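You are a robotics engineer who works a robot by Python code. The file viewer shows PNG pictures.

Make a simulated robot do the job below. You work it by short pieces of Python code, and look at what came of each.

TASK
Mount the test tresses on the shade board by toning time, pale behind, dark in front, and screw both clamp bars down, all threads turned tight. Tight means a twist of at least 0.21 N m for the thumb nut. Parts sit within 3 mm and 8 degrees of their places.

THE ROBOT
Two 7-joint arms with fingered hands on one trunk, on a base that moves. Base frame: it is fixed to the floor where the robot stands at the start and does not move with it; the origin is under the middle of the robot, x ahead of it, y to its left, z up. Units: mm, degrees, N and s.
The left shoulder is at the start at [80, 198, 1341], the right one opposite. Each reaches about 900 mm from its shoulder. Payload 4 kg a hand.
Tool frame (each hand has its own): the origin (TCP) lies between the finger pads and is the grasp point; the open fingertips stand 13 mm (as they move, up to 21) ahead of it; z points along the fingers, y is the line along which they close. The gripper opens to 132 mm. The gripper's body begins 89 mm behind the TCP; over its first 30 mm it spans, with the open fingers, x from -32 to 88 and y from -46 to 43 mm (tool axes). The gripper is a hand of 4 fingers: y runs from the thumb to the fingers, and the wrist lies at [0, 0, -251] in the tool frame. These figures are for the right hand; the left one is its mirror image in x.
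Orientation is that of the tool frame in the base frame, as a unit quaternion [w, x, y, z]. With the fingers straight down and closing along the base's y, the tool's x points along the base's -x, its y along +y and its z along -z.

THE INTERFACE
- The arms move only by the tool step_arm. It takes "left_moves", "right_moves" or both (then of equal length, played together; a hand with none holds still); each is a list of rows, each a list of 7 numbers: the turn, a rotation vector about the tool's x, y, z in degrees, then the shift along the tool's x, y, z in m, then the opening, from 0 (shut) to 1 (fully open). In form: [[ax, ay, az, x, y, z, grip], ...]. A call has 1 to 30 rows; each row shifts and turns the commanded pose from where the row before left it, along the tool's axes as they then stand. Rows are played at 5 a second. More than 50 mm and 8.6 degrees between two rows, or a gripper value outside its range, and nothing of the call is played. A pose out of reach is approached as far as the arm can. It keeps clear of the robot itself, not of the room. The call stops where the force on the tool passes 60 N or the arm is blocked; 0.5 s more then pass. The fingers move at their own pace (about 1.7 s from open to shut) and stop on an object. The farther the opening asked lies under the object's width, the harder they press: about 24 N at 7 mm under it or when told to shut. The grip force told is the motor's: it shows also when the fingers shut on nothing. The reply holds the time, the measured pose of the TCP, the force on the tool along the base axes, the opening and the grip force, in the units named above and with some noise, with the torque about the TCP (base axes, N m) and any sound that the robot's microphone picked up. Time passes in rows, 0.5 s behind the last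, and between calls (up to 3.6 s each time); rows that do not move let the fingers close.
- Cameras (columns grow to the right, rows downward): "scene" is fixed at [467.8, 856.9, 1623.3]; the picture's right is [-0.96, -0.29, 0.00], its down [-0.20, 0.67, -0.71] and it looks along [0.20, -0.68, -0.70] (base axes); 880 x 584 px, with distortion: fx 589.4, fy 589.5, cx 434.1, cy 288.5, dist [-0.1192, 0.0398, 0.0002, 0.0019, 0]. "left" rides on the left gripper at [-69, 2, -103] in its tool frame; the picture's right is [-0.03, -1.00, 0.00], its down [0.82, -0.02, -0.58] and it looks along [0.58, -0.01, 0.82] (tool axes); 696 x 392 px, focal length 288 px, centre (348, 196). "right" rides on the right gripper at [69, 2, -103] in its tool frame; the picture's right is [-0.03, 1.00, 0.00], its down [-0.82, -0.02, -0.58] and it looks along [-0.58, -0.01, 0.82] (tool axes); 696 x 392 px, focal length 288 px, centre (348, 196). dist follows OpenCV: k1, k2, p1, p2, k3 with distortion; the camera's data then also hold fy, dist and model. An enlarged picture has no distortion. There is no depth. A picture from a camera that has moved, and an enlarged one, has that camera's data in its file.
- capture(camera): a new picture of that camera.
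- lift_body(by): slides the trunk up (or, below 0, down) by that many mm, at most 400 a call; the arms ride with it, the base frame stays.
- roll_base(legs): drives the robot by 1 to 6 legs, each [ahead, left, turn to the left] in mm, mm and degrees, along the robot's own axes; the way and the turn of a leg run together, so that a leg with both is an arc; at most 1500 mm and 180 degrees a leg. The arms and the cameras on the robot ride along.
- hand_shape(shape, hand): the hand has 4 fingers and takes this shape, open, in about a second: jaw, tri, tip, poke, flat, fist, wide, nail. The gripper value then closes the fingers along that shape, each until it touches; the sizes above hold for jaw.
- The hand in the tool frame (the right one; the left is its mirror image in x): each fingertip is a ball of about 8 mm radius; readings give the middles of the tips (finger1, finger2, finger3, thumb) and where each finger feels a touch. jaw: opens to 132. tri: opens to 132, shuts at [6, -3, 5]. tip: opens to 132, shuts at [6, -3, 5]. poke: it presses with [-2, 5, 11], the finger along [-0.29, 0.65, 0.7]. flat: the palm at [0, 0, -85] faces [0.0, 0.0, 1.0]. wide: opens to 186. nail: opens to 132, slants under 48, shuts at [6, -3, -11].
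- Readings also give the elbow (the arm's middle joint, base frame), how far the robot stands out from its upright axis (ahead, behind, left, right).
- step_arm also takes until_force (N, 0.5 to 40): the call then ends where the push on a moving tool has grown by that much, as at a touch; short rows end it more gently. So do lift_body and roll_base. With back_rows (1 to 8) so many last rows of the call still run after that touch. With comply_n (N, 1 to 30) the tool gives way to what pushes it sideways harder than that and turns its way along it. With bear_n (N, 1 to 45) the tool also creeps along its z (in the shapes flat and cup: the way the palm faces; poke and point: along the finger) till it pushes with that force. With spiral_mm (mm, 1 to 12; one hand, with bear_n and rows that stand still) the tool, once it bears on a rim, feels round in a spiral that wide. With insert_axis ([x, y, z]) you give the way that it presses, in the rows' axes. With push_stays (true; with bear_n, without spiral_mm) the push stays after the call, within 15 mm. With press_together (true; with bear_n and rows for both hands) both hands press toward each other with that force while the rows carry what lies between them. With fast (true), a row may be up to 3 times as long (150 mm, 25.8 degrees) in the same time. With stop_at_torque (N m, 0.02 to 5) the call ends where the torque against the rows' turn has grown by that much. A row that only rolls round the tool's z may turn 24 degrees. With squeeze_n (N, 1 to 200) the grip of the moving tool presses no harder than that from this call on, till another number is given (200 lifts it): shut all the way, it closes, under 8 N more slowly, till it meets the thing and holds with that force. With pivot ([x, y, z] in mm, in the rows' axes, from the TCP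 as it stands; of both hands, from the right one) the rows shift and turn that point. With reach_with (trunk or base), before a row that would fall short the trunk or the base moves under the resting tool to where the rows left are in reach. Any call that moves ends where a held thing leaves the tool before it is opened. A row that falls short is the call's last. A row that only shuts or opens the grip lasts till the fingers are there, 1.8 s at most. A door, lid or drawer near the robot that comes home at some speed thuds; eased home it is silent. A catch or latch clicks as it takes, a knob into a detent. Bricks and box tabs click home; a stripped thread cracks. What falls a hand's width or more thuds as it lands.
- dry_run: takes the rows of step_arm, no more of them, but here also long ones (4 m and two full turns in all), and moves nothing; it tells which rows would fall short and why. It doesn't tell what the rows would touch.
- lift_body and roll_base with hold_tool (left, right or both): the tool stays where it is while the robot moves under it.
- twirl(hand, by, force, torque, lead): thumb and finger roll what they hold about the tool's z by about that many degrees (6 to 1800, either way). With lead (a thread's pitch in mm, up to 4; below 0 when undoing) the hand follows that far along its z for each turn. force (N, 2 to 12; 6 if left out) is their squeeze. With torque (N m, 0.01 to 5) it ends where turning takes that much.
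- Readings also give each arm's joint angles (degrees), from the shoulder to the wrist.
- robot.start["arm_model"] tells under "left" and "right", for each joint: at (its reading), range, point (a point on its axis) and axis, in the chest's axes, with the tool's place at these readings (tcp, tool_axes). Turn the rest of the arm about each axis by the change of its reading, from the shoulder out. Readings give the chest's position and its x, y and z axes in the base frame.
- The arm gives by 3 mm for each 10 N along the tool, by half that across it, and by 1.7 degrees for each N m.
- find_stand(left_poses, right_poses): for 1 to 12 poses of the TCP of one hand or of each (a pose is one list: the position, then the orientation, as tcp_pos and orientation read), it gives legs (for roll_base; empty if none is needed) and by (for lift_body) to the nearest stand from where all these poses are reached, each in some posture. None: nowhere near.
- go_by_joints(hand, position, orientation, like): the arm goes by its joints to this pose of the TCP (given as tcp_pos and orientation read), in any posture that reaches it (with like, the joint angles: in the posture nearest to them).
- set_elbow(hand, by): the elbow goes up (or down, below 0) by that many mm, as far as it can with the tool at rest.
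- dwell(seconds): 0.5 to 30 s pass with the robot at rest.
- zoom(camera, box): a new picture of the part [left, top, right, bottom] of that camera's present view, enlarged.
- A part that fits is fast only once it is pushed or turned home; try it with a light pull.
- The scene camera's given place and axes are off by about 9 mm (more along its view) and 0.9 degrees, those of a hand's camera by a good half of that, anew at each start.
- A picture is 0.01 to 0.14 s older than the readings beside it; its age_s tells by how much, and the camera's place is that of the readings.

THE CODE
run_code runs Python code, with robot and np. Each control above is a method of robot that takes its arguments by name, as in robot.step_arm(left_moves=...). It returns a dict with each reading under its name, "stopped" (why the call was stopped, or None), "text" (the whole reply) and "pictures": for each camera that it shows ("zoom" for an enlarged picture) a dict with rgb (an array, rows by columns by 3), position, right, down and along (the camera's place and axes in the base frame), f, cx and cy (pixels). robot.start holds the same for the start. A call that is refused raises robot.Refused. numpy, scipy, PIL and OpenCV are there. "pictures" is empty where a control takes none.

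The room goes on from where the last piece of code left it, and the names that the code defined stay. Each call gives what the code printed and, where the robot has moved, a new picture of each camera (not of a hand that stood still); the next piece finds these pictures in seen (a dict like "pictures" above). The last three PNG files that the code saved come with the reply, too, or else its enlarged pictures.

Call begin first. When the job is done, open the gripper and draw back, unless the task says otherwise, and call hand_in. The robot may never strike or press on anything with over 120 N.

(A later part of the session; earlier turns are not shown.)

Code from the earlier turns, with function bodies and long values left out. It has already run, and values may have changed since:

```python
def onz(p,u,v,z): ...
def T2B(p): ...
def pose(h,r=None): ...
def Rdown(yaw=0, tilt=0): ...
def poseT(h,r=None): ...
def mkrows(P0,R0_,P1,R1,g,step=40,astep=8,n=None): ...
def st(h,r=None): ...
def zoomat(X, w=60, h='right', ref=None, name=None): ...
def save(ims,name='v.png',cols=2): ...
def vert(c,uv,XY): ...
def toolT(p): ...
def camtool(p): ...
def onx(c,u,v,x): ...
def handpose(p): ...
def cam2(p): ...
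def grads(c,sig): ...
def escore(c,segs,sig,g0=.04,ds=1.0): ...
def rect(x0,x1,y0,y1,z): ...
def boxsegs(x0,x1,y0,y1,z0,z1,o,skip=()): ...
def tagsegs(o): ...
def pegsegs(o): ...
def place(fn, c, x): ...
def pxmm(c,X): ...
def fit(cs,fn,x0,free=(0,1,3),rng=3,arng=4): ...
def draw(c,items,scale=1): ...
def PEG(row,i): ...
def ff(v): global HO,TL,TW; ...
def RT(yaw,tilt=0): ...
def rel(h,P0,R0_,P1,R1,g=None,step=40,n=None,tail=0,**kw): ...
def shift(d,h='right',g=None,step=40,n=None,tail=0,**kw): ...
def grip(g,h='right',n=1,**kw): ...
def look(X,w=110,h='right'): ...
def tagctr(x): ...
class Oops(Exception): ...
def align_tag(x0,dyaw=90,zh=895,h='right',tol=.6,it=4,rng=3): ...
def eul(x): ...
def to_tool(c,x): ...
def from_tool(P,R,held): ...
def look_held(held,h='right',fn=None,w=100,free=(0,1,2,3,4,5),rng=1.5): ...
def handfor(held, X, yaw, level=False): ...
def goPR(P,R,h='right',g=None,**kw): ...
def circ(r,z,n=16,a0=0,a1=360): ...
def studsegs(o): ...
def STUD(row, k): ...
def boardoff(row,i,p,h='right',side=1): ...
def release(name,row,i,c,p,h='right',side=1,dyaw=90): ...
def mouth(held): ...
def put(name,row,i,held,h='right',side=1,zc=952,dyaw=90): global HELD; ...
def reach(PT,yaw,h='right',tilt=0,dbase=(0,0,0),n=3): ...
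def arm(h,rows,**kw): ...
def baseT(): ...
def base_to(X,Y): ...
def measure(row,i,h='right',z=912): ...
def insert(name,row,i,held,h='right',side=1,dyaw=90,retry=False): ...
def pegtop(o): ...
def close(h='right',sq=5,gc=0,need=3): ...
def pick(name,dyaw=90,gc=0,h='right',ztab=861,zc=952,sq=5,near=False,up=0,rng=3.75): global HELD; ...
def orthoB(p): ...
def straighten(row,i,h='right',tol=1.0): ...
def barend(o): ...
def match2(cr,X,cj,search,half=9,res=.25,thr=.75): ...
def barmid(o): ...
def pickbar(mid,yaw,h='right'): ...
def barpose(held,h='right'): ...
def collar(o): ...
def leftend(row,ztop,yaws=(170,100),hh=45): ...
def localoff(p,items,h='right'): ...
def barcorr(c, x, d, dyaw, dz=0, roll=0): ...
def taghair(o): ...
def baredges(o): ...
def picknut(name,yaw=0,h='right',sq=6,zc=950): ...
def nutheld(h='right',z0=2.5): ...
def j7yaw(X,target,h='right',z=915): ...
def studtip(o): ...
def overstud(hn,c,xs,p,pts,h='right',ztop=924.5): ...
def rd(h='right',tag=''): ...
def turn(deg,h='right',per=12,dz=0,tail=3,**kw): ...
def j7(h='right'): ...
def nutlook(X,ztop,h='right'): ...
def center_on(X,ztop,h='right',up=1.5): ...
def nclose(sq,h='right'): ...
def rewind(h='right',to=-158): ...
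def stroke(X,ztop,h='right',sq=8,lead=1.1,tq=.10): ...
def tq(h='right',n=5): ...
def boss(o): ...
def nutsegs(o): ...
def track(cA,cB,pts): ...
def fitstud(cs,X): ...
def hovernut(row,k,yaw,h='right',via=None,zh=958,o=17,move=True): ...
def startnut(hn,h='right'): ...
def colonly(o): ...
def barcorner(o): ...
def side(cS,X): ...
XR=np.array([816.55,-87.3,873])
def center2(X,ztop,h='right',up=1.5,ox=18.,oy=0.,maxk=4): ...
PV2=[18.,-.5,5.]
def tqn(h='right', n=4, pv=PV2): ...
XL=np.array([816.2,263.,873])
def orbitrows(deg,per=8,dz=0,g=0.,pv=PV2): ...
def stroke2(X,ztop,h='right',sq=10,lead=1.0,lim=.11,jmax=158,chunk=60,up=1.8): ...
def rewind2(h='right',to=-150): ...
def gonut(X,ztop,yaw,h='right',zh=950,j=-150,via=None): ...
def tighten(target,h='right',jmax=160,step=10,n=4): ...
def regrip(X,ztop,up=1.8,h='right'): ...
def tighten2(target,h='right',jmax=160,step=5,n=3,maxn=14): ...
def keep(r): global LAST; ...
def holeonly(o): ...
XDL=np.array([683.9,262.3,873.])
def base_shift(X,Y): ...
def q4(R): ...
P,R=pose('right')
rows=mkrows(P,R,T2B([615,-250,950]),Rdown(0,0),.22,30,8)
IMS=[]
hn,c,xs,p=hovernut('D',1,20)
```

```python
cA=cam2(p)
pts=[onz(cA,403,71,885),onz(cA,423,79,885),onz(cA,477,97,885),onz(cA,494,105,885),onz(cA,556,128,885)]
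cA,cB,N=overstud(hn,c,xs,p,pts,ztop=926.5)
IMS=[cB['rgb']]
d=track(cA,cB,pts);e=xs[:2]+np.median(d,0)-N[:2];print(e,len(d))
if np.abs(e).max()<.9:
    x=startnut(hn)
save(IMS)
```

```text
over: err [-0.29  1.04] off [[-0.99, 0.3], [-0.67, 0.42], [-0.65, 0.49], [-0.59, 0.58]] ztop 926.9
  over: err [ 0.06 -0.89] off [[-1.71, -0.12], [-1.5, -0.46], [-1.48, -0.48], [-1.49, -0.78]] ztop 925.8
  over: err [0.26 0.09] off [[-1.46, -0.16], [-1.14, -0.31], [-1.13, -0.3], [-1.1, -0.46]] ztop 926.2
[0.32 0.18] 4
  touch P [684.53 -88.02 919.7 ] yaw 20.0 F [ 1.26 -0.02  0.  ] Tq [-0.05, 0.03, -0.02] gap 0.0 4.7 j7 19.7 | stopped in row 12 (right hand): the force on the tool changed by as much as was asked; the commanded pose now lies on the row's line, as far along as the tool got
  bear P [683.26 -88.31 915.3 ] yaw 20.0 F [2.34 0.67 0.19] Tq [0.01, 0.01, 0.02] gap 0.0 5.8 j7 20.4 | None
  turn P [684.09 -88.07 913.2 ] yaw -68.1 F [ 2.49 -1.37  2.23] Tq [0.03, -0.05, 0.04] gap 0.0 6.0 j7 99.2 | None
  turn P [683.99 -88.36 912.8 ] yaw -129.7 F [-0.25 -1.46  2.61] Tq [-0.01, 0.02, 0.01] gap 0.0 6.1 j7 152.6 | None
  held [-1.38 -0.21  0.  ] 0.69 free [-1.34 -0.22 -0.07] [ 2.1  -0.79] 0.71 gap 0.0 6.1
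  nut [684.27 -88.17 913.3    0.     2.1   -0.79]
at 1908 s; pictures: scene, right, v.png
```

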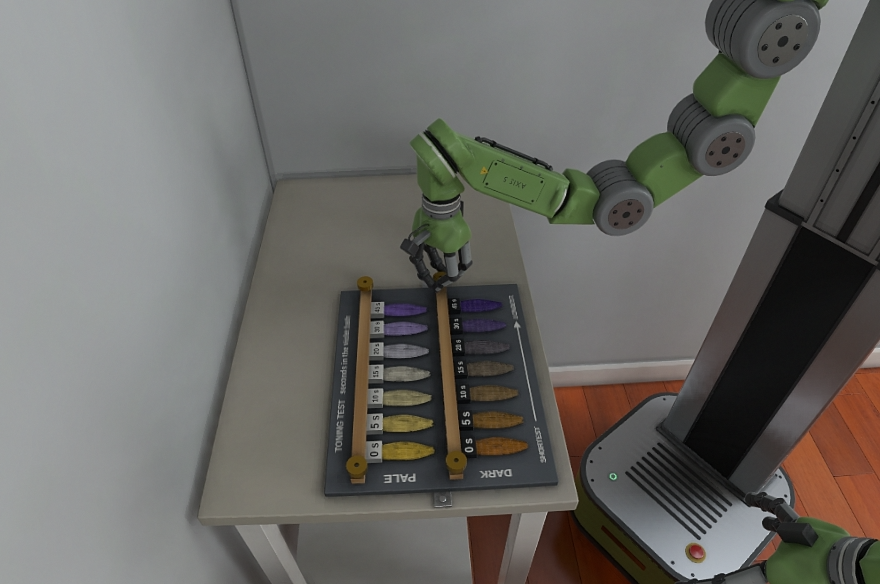

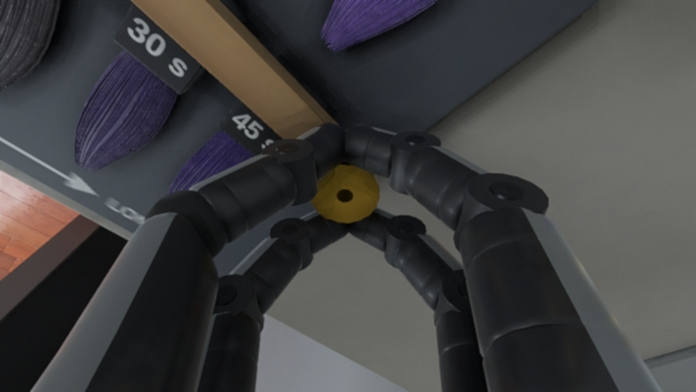

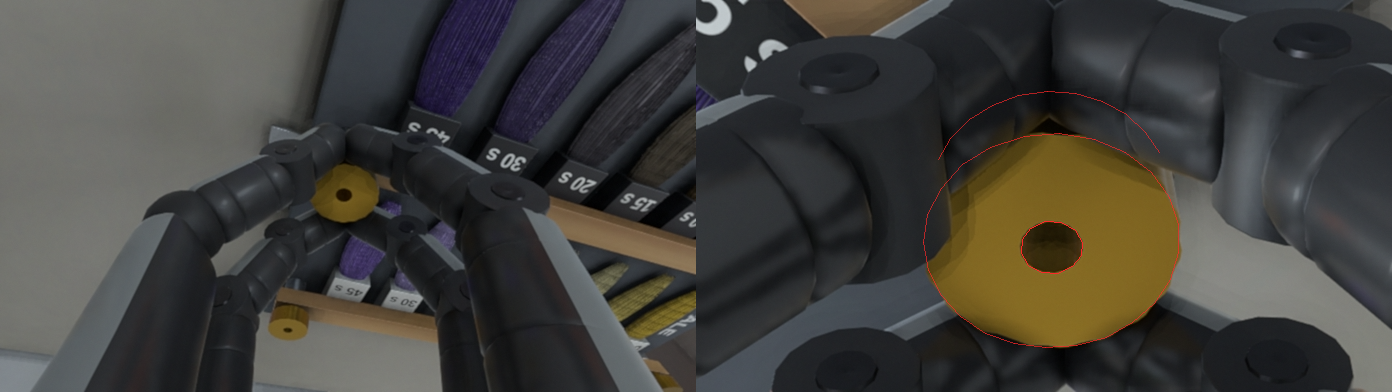

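```python
grip(.34,'right',n=3);shift([0,0,24],'right',step=6)
XDR=np.array([684.6,-87.8,873.])
IMS=[look([XDR[0],XDR[1],905],120,'left')['rgb'][::-1,::-1]]
P,e=poseT('right')
x=gonut(XDR,914.8,e[0],zh=940,j=-150)
zt=914.8
for k in range(3):
    x,tot,t=stroke2(XDR,zt,lim=.09,up=2.0,chunk=80,sq=12)
    zt-=tot/360
    if t>=.09: break
    rewind2()
IMS.append(look([XDR[0],XDR[1],905],120,'left')['rgb'][::-1,::-1])
save(IMS)
```

```text
seen [685.22 -86.51 915.17] 0.74
right T [666.43 -95.9  917.9 ] ypr [-160.04    0.46   -0.46] F [-0.18  0.38  0.5 ] gap 45.0 gf 0.1 q [30.9, -17.5, 87.0, 32.7, 133.7, 128.5, -151.8]
  nut [684.83 -86.83 915.08] 0.73 err [ 0.02 -0.44  0.02]
  touch [[17.7, 14.2, 5.1], None, None, [18.9, -13.9, 5.3]]
    80 -75 [0.03 0.01 0.04] [ 0.72  0.86 -0.2 ] 916.7 None
    160 -2 [0.02 0.02 0.  ] [ 2.1  -0.2  -0.25] 916.1 None
    240 68 [-0.02 -0.04  0.04] [-1.   -0.6  -0.45] 916.0 None
    320 141 [-0.05  0.01  0.01] [-1.54 -0.47 -0.4 ] 916.7 None
    338 155 [-0.06  0.03 -0.  ] [-0.57  0.94  0.05] 916.2 None
  nut [684.3  -87.34 913.4 ] 0.74 err [0.34 0.28 0.38]
  touch [[19.1, 13.8, 4.6], None, None, [17.9, -13.5, 5.3]]
    80 -72 [0.01 0.04 0.02] [-0.73 -1.18 -1.5 ] 915.1 None
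    160 2 [0.02 0.02 0.02] [ 0.74 -1.05 -0.4 ] 915.4 None
    240 72 [0.02 0.01 0.02] [ 1.74 -2.46 -0.1 ] 915.0 None
    320 139 [-0.05 -0.03  0.03] [-0.53 -2.14 -0.4 ] 915.2 None
    340 159 [-0.02 -0.01  0.02] [ 0.28 -1.63 -0.35] 915.8 None
  nut [684.24 -86.34 913.12] 0.75 err [-0.1   0.15 -0.23]
  touch [[18.4, 13.1, 4.9], None, None, [16.5, -14.0, 5.4]]
    80 -72 [-0.01  0.    0.  ] [-0.09  0.51  0.  ] 914.0 None
    160 2 [-0.01 -0.02  0.01] [ 2.62 -0.07  0.05] 914.1 None
    240 72 [-0.04 -0.02  0.03] [-0.69 -0.45  0.05] 912.6 None
    320 139 [-0.05 -0.01  0.05] [-0.32 -0.63 -0.1 ] 913.9 None
    339 158 [-0.03  0.05  0.03] [0.02 0.52 0.  ] 914.5 None
at 2035 s; pictures: scene, right, v.png
```

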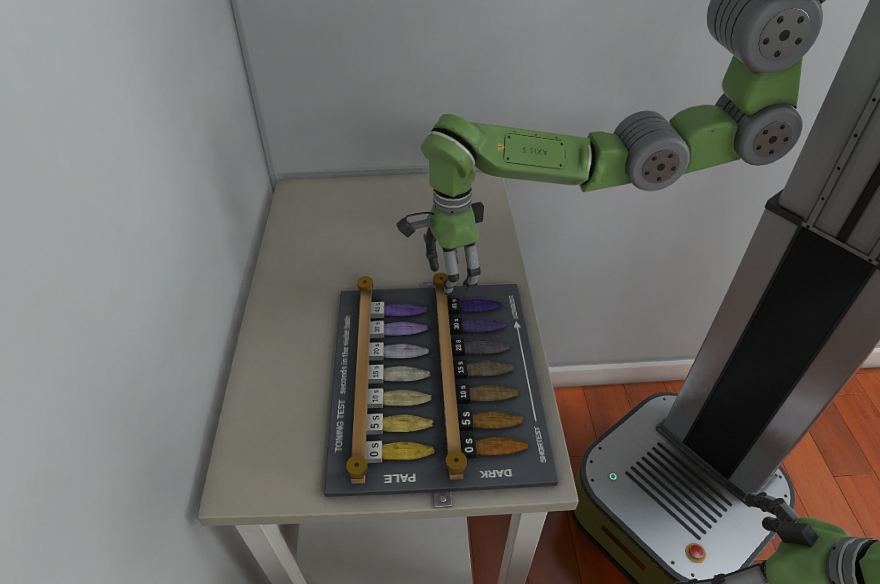

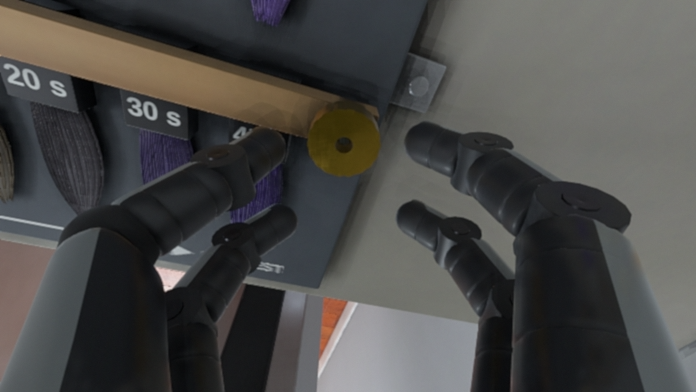

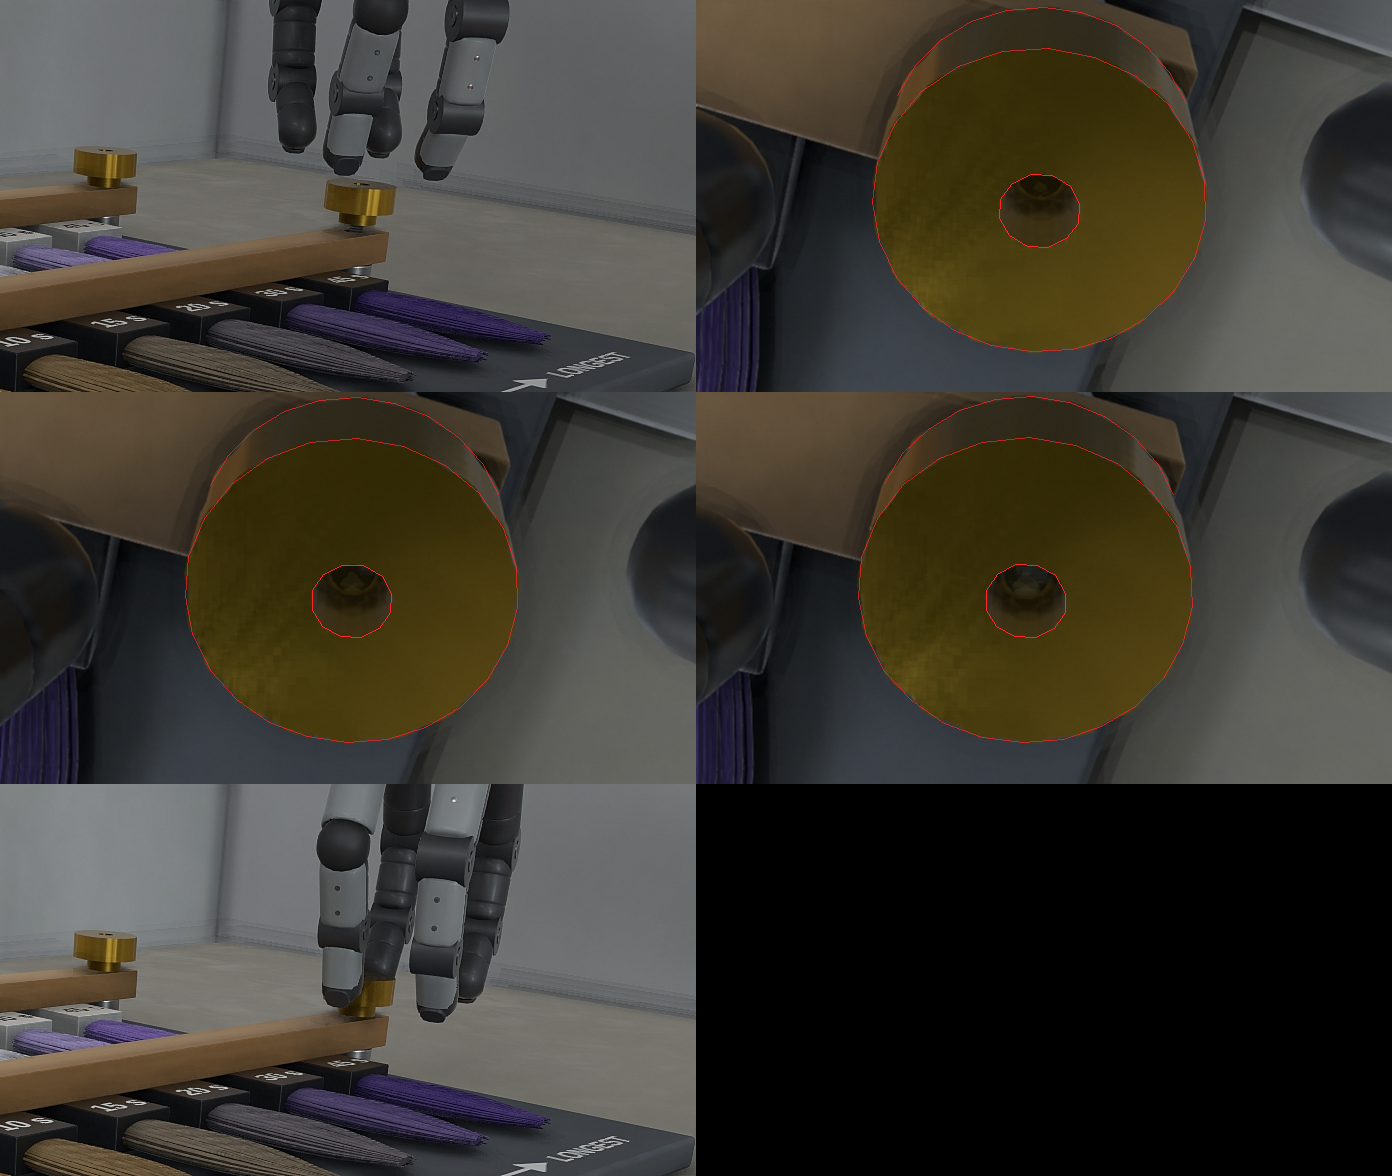

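```python
IMS=[]
x,tot,t=stroke2(XDR,912.0,lim=.075,up=2.2,chunk=20,sq=16)
IMS.append(look([XDL[0],XDL[1],895],80,'left')['rgb'][::-1,::-1])
save(IMS)
```

```text
nut [685.27 -86.95 912.38] 0.74 err [ 0.58  0.44 -0.21]
  touch [[19.1, 12.2, 4.7], None, None, [18.2, -13.7, 4.8]]
    20 -130 [0.04 0.05 0.02] [0.04 1.94 0.4 ] 913.8 None
    40 -111 [0.02 0.   0.01] [ 1.52  2.7  -0.75] 912.8 None
    60 -91 [0.02 0.01 0.03] [ 0.89  0.59 -0.25] 913.7 None
    80 -72 [-0.01  0.    0.01] [ 1.55  2.32 -0.2 ] 914.2 None
    100 -53 [0.03 0.01 0.02] [1.74 2.1  1.35] 913.3 None
    120 -35 [ 0.04 -0.    0.04] [1.94 4.2  0.1 ] 913.4 None
    140 -16 [ 0.03 -0.    0.  ] [4.12 3.91 0.65] 913.4 None
    160 2 [0.02 0.03 0.02] [ 2.39  2.77 -0.4 ] 913.5 None
    180 20 [0.05 0.02 0.03] [3.58 2.51 0.25] 914.0 None
    200 38 [0.03 0.   0.04] [ 2.55  1.71 -0.15] 913.3 None
    220 55 [ 0.04 -0.01  0.02] [2.54 0.76 0.05] 913.7 None
    240 72 [ 0.01 -0.02  0.02] [ 2.49 -0.29  1.15] 913.0 None
    260 89 [ 0.   -0.01  0.02] [3.87 1.24 0.85] 913.6 None
    280 106 [-0.03 -0.02  0.02] [2.8  1.04 0.5 ] 912.7 None
    300 122 [-0.   -0.01  0.05] [ 0.85  1.98 -0.2 ] 912.6 None
    320 139 [-0.   -0.    0.06] [1.7  2.   0.05] 913.1 None
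    339 158 [0.03 0.   0.08] [ 2.36  2.83 -0.85] 912.4 None
at 2081 s; pictures: scene, right, v.png
```

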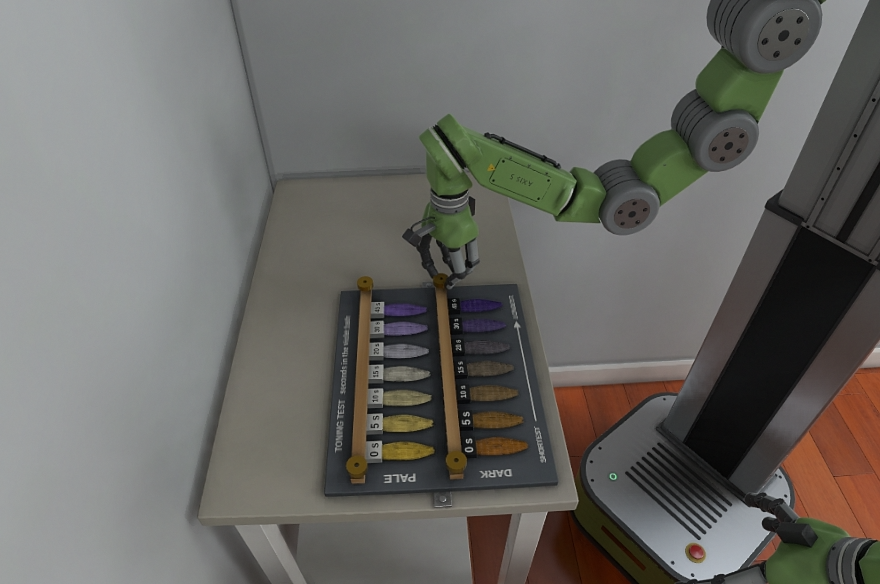

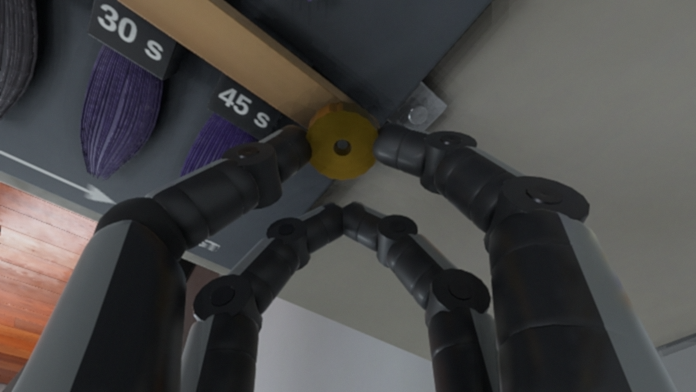

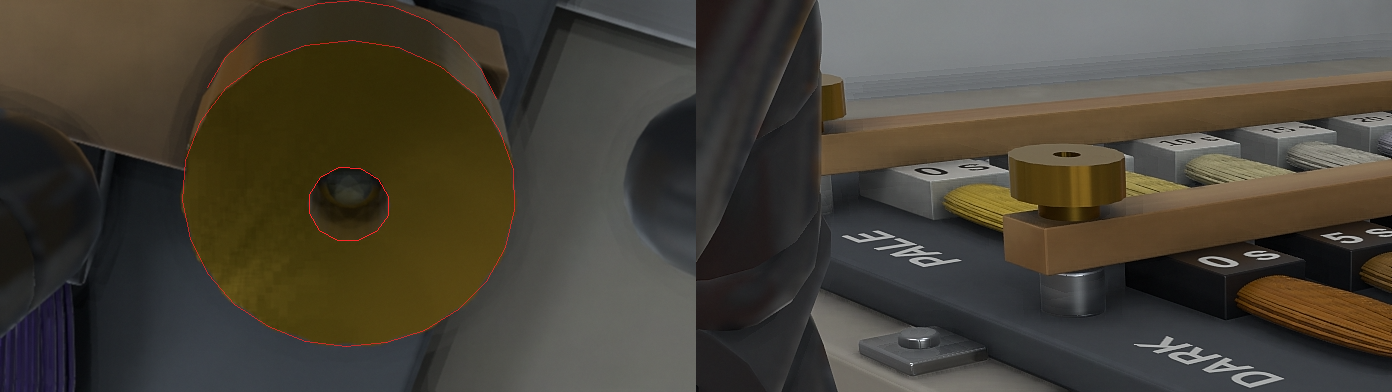

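```python
grip(.34,'right',n=3);shift([0,0,45],'right',step=10)
base_shift(105,-10)
P,e=poseT('right');print(P,e,j7())
goPR([700,90,958],RT(e[0]+70),'right',step=30)
goPR([690,245,958],RT(e[0]+140),'right',step=30);st('right')
P,e=poseT('right')
IMS=[]
x=gonut(XDL,912.2,e[0],zh=945,j=-150)
x,tot,t=stroke2(XDL,912.2,lim=.15,up=2.2,chunk=20,sq=20)
IMS.append(look([XDL[0],XDL[1],895],80,'left')['rgb'][::-1,::-1])
save(IMS)
```

```text
None
base [106.49 -11.67  35.4 ]
[713.01 -98.36 957.9 ] [-140.53    0.     -0.  ] 158.6
right T [689.78 246.04 957.2 ] ypr [-0.67  0.02 -0.11] F [0.58 0.44 0.3 ] gap 45.2 gf 0.1 q [-7.2, 26.4, 41.0, 39.1, 129.4, 135.1, 82.7]
  seen [683.24 263.01 912.22] 0.75
right T [675.78 244.46 916.2 ] ypr [-113.82    0.     -0.  ] F [0.48 0.47 0.1 ] gap 45.2 gf 0.1 q [-8.2, 19.6, 60.4, 15.7, 140.4, 117.7, -152.3]
  nut [684.21 262.38 911.89] 0.74 err [-0.45 -0.06  0.3 ]
  touch [[17.2, 13.2, 5.1], None, None, [17.1, -15.7, 4.8]]
    20 -133 [-0.01  0.04  0.04] [ 0.95 -0.17 -0.1 ] 914.5 None
    40 -113 [-0.06  0.06  0.02] [0.87 0.23 0.45] 912.7 None
    60 -93 [-0.02  0.03  0.05] [ 0.18  0.68 -1.1 ] 912.4 None
    80 -74 [-0.02  0.04  0.05] [ 1.42  1.2  -0.15] 913.3 None
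    100 -54 [-0.03  0.08  0.05] [-2.51 -0.66 -0.5 ] 913.2 None
    120 -34 [-0.01  0.04  0.01] [-1.87 -0.04 -0.25] 912.6 None
    140 -14 [0.05 0.06 0.04] [-2.6   0.43  0.05] 913.2 None
    160 5 [ 0.06 -0.01  0.06] [-0.88  1.42 -0.95] 913.9 None
    180 24 [ 0.09 -0.01  0.01] [-1.33  1.2   0.05] 914.3 None
    200 43 [ 0.05 -0.04  0.01] [-0.81  1.18 -0.3 ] 913.5 None
    220 62 [ 0.03 -0.01  0.04] [-1.42 -1.04  0.  ] 912.6 None
    240 80 [ 0.05 -0.04  0.05] [-2.23 -0.02  0.2 ] 913.2 None
    260 99 [ 0.   -0.05  0.09] [-0.86  1.62 -0.7 ] 913.4 None
    280 117 [-0.02 -0.07  0.11] [0.12 2.92 0.25] 913.3 None
    300 135 [-0.04 -0.05  0.13] [-1.28  0.13 -0.25] 913.8 None
    320 153 [-0.07 -0.    0.12] [ 0.71  2.19 -0.15] 914.0 None
at 2146 s; pictures: scene, right, left, v.png
```

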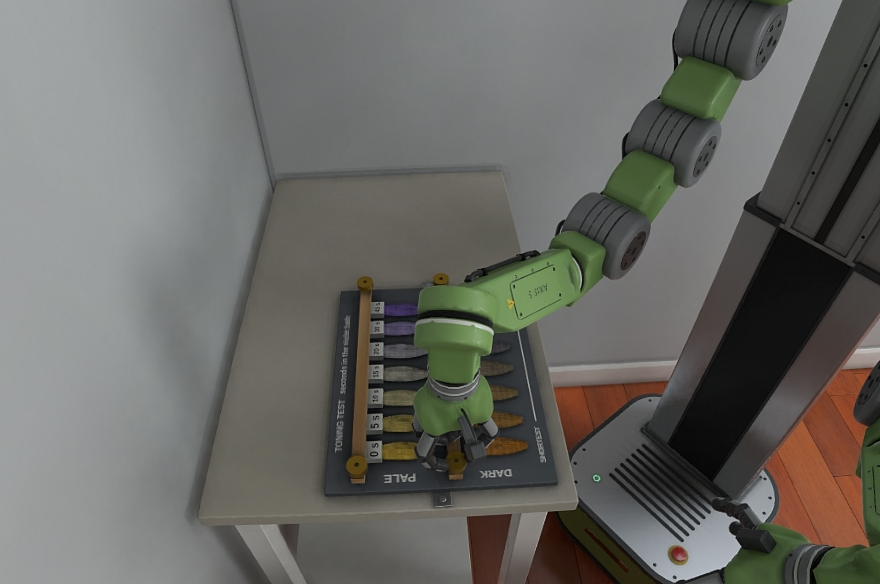

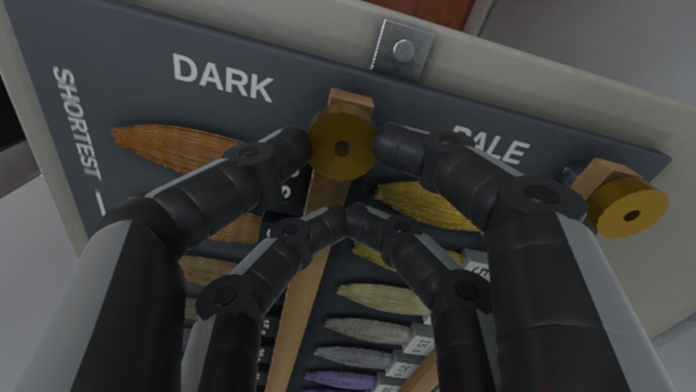

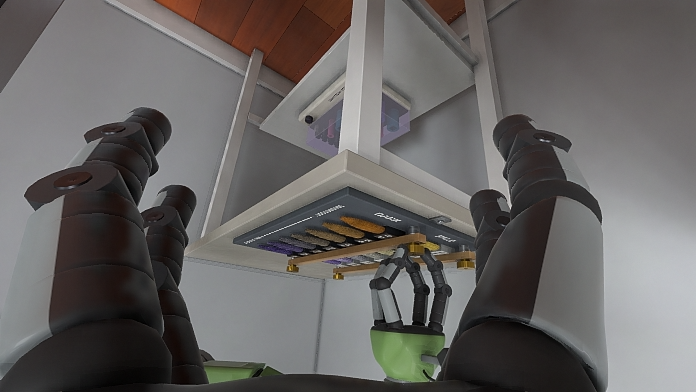

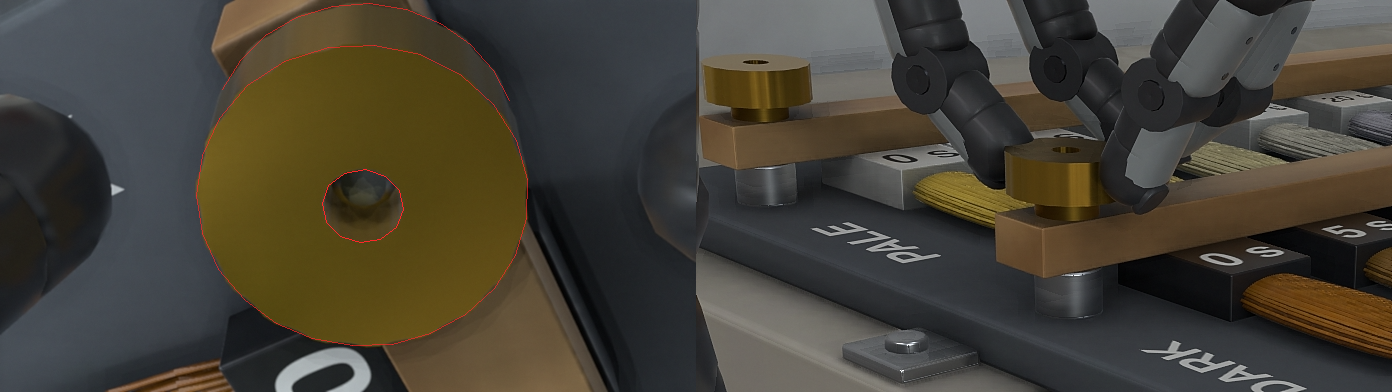

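```python
rewind2(to=-70);st('right')
x=regrip(XDL,911)
IMS=[look([XDL[0],XDL[1],908],60)['rgb']]
tot,hist=tighten2(.215,step=8,maxn=18)
IMS+=[look([XDL[0],XDL[1],908],60)['rgb']];save(IMS)
```

```text
right T [665.17 266.58 915.5 ] ypr [161.49  -0.22   0.29] F [0.48 0.15 0.7 ] gap 45.5 gf 0.1 q [-10.5, 23.7, 43.5, 33.0, 136.9, 123.9, -68.8]
  nut [683.67 262.43 911.15] 0.8 err [ 0.57 -0.47  0.12]
  grip 23.5 [[18.0, 17.3, 4.4], [-17.9, 4.0, 5.6], [-17.2, -6.0, 5.5], [18.0, -17.5, 4.3]] [[18.1, 14.1, 4.2], None, None, [18.7, -13.6, 3.6]] [-0.    0.04  0.05] [0.38 0.4  0.3 ]
    8 -61 0.11 Ftool [ 1.1 -0.6 -0. ] [682.5 263.5 907. ] [17.8, 13.7, 4.0] [19.0, -12.5, 4.1] None
    16 -53 0.145 Ftool [ 2.2 -0.1  0.9] [682.2 262.8 907.5] [18.3, 14.1, 4.1] [19.3, -12.9, 3.4] None
    24 -45 0.166 Ftool [ 1.3 -1.9  1.2] [681.4 263.7 907. ] [17.7, 13.3, 3.9] [18.8, -13.7, 4.9] None
    32 -38 0.174 Ftool [ 1.  -2.8 -0.1] [682.3 262.7 906.8] [18.0, 13.9, 3.9] [18.8, -14.0, 4.5] None
    40 -29 0.097 Ftool [-3.9 -2.9  1.2] [681.7 266.4 906.9] [20.2, 12.5, 4.3] [18.4, -13.6, 3.9] None
    48 -21 0.222 Ftool [-6.4 -3.8 -0.3] [680.5 266.9 907.5] [18.8, 12.2, 4.2] [21.0, -13.5, 4.7] None
    56 -14 0.219 Ftool [-7.5 -2.9  0.9] [681.9 266.1 908. ] [18.2, 11.8, 4.6] [20.1, -14.6, 3.5] None
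at 2187 s; pictures: scene, right, v.png
```

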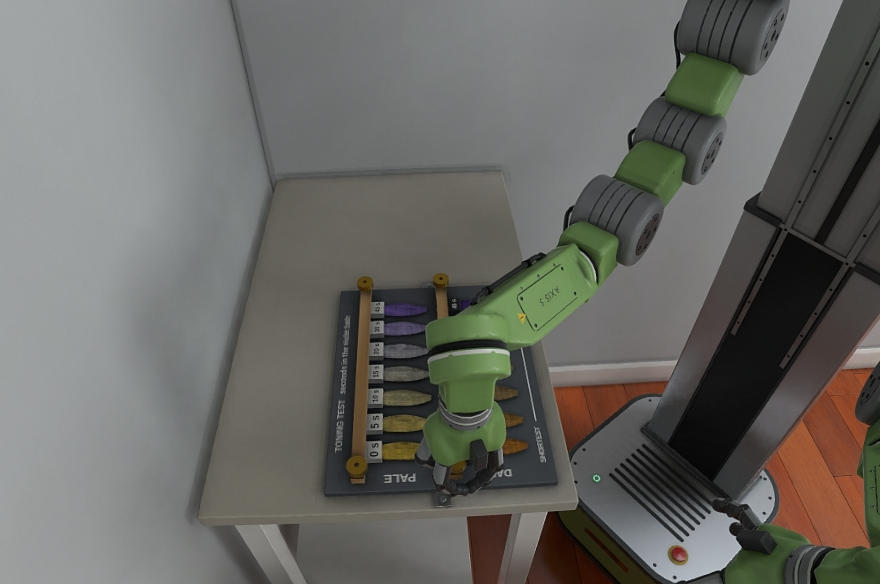

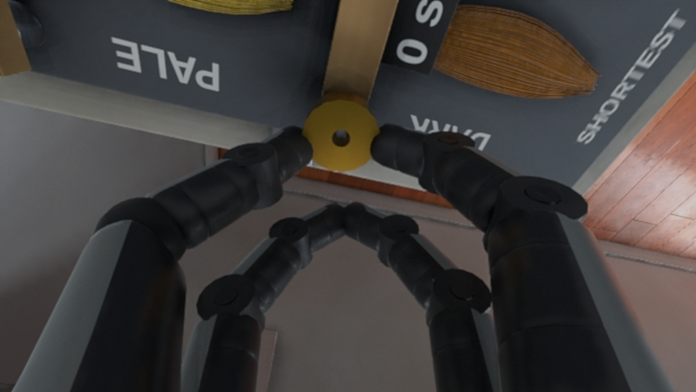

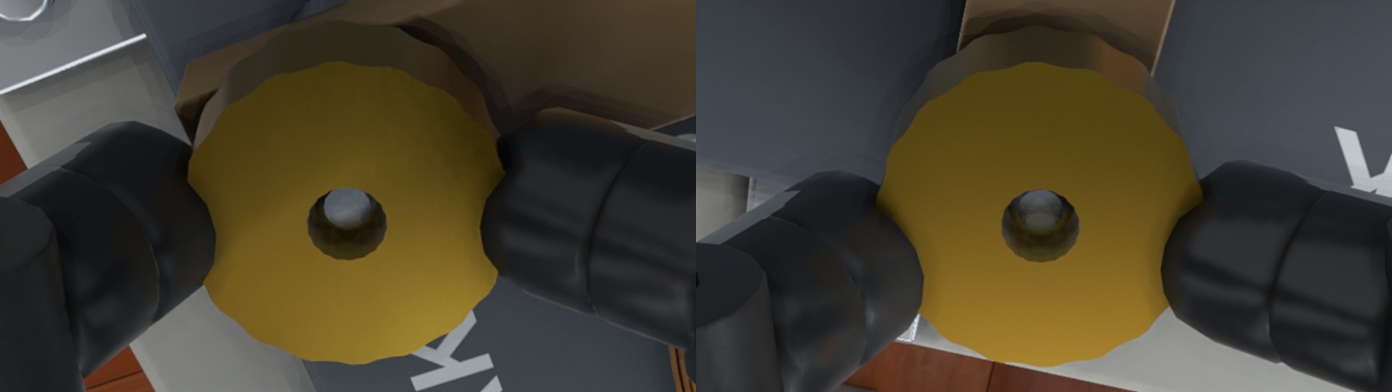

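```python
def tighten3(X,target,h='right',step=5,n=3,maxn=40,jmax=150):
    x=regrip(X,911,h=h);hist=[];tot=0;regs=0
    for k in range(maxn):
        if j7(h)>jmax-step: print('wrist end');break
        r=turn(step,h,per=2.5,tail=1,pivot=PV2,stop_at_torque=.25);tot+=step
        t,f=tqn(h,n=n);P,R=pose(h);ft=R.T@T2B(f);hist.append(t[2])
        print('   ',tot,round(j7(h)),round(t[2],3),'Ftool',np.round(ft,1),r['stopped'] and r['stopped'][:60])
        if np.hypot(ft[0],ft[1])>4.5 or r['stopped']:
            if regs>=2: print('give up');break
            regs+=1;grip(.34,h,n=3);turn(-tot if tot<90 else -90,h,per=8,tail=1,pivot=PV2);tot=0;x=regrip(X,911,h=h);hist=[];continue
        if len(hist)>1 and np.mean(hist[-2:])>=target: break
    return hist
grip(.34,'right',n=3);shift([0,0,45],'right',step=10)
goPR([700,90,958],RT(95),'right',step=30)
x=gonut(XDR,911,105,zh=950,j=None)
hist=tighten3(XDR,.285)
IMS=[look([XDR[0],XDR[1],908],60)['rgb']];save(IMS)
```

```text
seen [685.19 -87.03 911.69] 0.79
right T [678.6  -70.38 914.8 ] ypr [104.75   0.24   0.09] F [-0.13 -0.38  0.3 ] gap 45.0 gf 0.1 q [27.6, -20.1, 72.1, 57.0, 126.1, 140.2, -61.1]
  nut [685.37 -87.62 911.54] 0.8 err [ 0.   -0.26  0.02]
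  grip 24.3 [[17.5, 17.6, 4.1], [-18.2, 3.3, 5.6], [-18.0, -6.8, 3.7], [19.5, -18.0, 4.0]] [[18.7, 12.7, 4.6], None, None, [17.6, -14.3, 3.5]] [ 0.02  0.01 -0.04] [-0.51 -0.09 -0.38]
    5 -56 0.124 Ftool [ 0.8  3.  -0.1] None
    10 -52 0.194 Ftool [1.2 0.5 0. ] None
    15 -47 0.206 Ftool [ 2.1  0.1 -0.1] None
    20 -42 0.226 Ftool [1.7 2.3 0.2] None
    25 -38 0.243 Ftool [1.7 0.7 0. ] None
    30 -33 0.249 Ftool [2.7 0.6 0.1] None
    35 -29 0.249 Ftool [3.1 0.4 0. ] None
    40 -24 0.226 Ftool [ 2.5  0.8 -0.4] None
    45 -20 0.274 Ftool [ 2.3  0.3 -0.5] None
    50 -16 0.325 Ftool [ 2.2 -0.7  0.4] None
at 2232 s; pictures: scene, right, v.png
```

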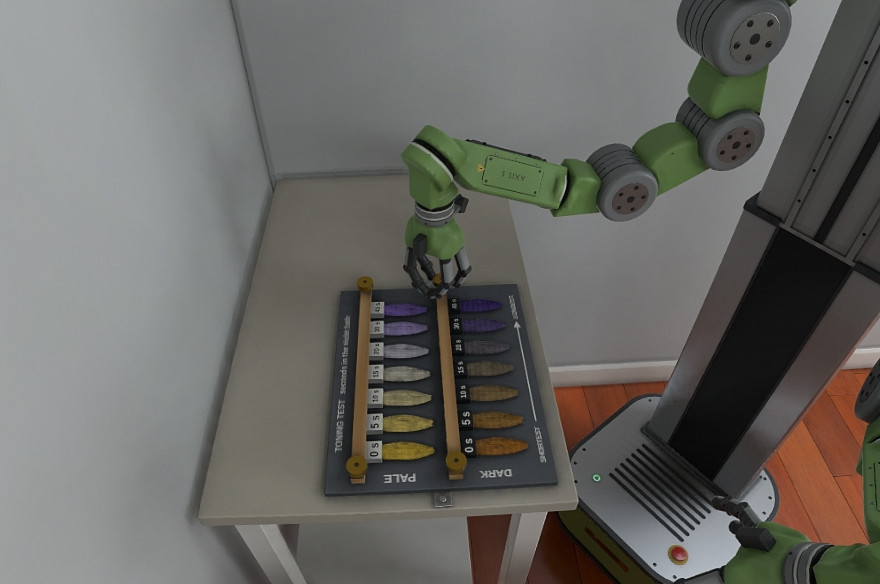

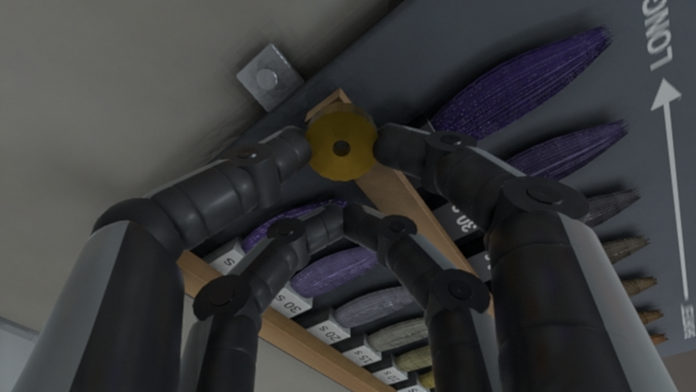

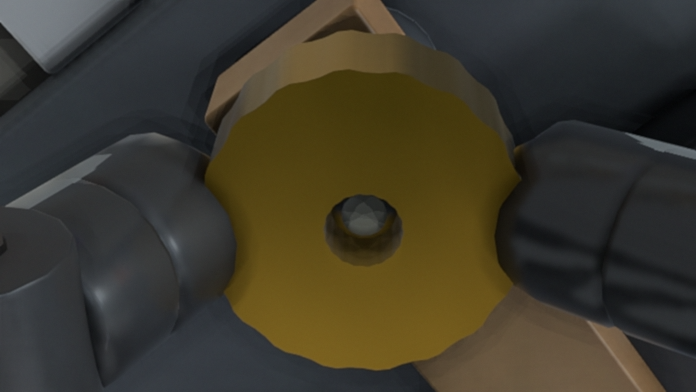

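```python
t,f=tqn(n=10);print('held',np.round(t,3),f)
if t[2]<.275:
    tot,hist=tighten2(.285,maxn=4);t,f=tqn(n=10);print('held',np.round(t,3),f)
grip(.34,'right',n=3);print('free',*tqn(n=6));shift([0,0,45],'right',step=10)
goPR([700,90,958],RT(90),'right',step=30)
x=gonut(XDL,911,115,zh=950,j=None)
hist=tighten3(XDL,.29)
t,f=tqn(n=10);print('held',np.round(t,3),f)
IMS=[look([XDL[0],XDL[1],908],60)['rgb'],look([XDL[0],XDL[1],895],80,'left')['rgb'][::-1,::-1]];save(IMS)
```

```text
held [ 0.01 -0.01  0.29] [-0.67 -2.75 -0.44]
free [ 0.   -0.01 -0.01] [0.25 0.02 0.15]
  seen [684.01 262.46 911.29] 0.77
right T [675.56 277.57 916.2 ] ypr [115.15   0.33   0.14] F [-0.29 -0.22  0.5 ] gap 45.8 gf 0.1 q [-10.4, 30.7, 32.4, 37.7, 136.1, 125.7, -23.6]
  nut [684.18 263.5  911.02] 0.79 err [-0.14 -0.35 -0.57]
  grip 22.5 [[17.7, 18.5, 4.8], [-17.5, 3.2, 4.5], [-18.1, -6.1, 3.6], [18.3, -18.4, 4.5]] [[18.7, 14.1, 5.4], None, None, [18.9, -14.6, 4.0]] [0.02 0.01 0.02] [-2.08  2.92 -0.25]
    5 -18 0.035 Ftool [-0.6  1.2 -0.5] None
    10 -13 0.032 Ftool [ 0.5 -0.3  0.4] None
    15 -8 0.161 Ftool [0.2 0.4 0.1] None
    20 -4 0.223 Ftool [ 0.8  0.9 -0.5] None
    25 2 0.211 Ftool [1.  2.1 0.7] None
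    30 6 0.251 Ftool [1.7 1.6 0.2] None
    35 11 0.241 Ftool [2.1 2.  0.4] None
    40 16 0.284 Ftool [-1.2  1.  -0.3] None
    45 21 0.276 Ftool [2.8 0.3 0.2] None
    50 25 0.292 Ftool [ 1.6  0.5 -0. ] None
    55 30 0.317 Ftool [ 0.7 -0.6  0.1] None
held [ 0.01 -0.01  0.26] [-0.21 -1.28  0.02]
at 2292 s; pictures: scene, right, v.png
```

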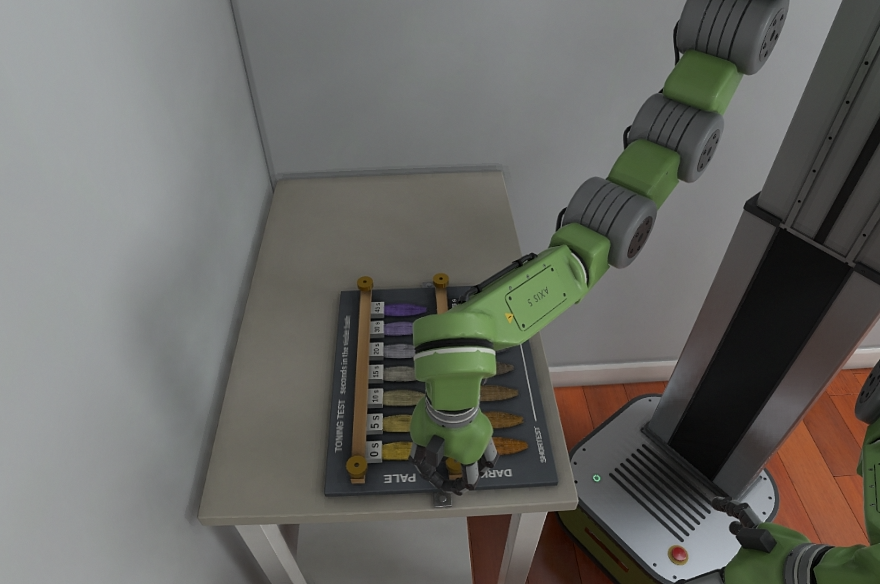

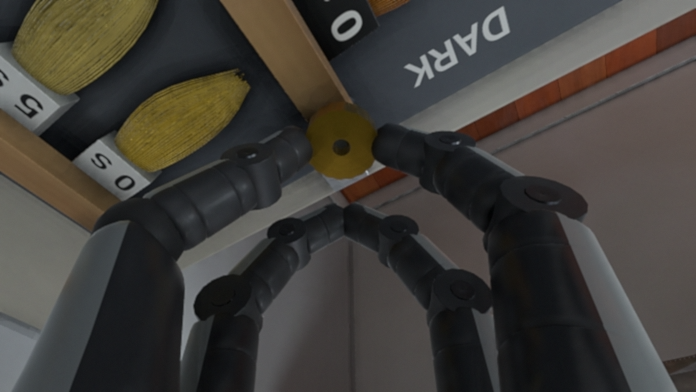

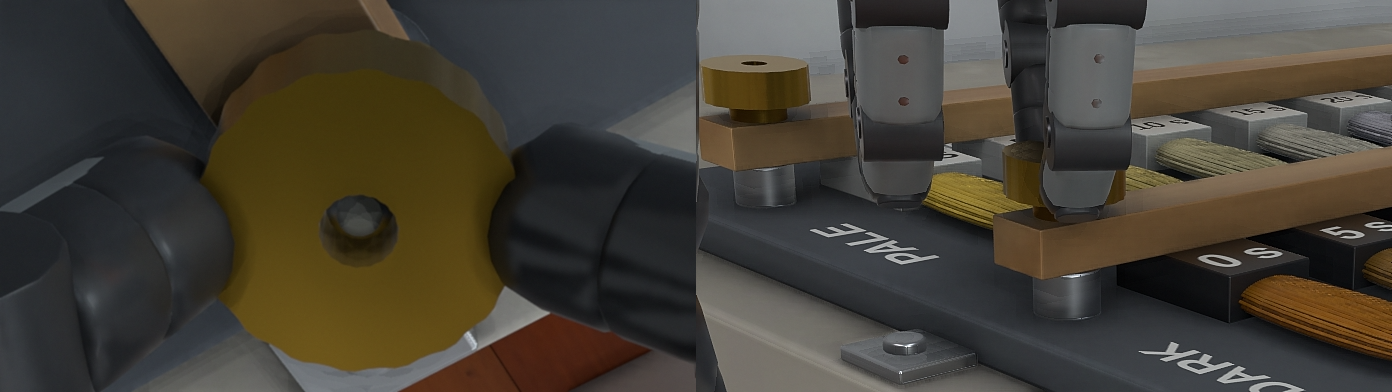

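```python
tot,hist=tighten2(.33,maxn=2);t,f=tqn(n=8);print('held',np.round(t,3),f)
grip(.34,'right',n=3);print('free',*tqn(n=6));shift([0,0,50],'right',step=10)
goPR([660,120,1000],RT(45),'right',step=30,tail=1)
IMS=[look([XDL[0],XDL[1],895],70,'left')['rgb'][::-1,::-1],look([XL[0],XL[1],895],70,'left')['rgb'][::-1,::-1],look([XDR[0],XDR[1],895],90,'left')['rgb'][::-1,::-1],look([XR[0],XR[1],895],90,'left')['rgb'][::-1,::-1],look([730,100,890],380,'left')['rgb'][::-1,::-1]]
save(IMS)
```

```text
5 35 0.327 Ftool [0.6 0.  1.9] [683.3 263.  907.6] [17.7, 13.4, 5.4] [18.3, -13.9, 3.8] None
    10 40 0.33 Ftool [ 2.6 -0.5  1.7] [683.3 262.8 907.8] [17.9, 13.4, 4.2] [18.3, -13.8, 4.2] None
held [0.02 0.   0.33] [-1.44 -2.17 -2.1 ]
free [ 0.01 -0.01  0.  ] [-0.07  0.11 -0.1 ]
at 2313 s; pictures: scene, right, v.png
```

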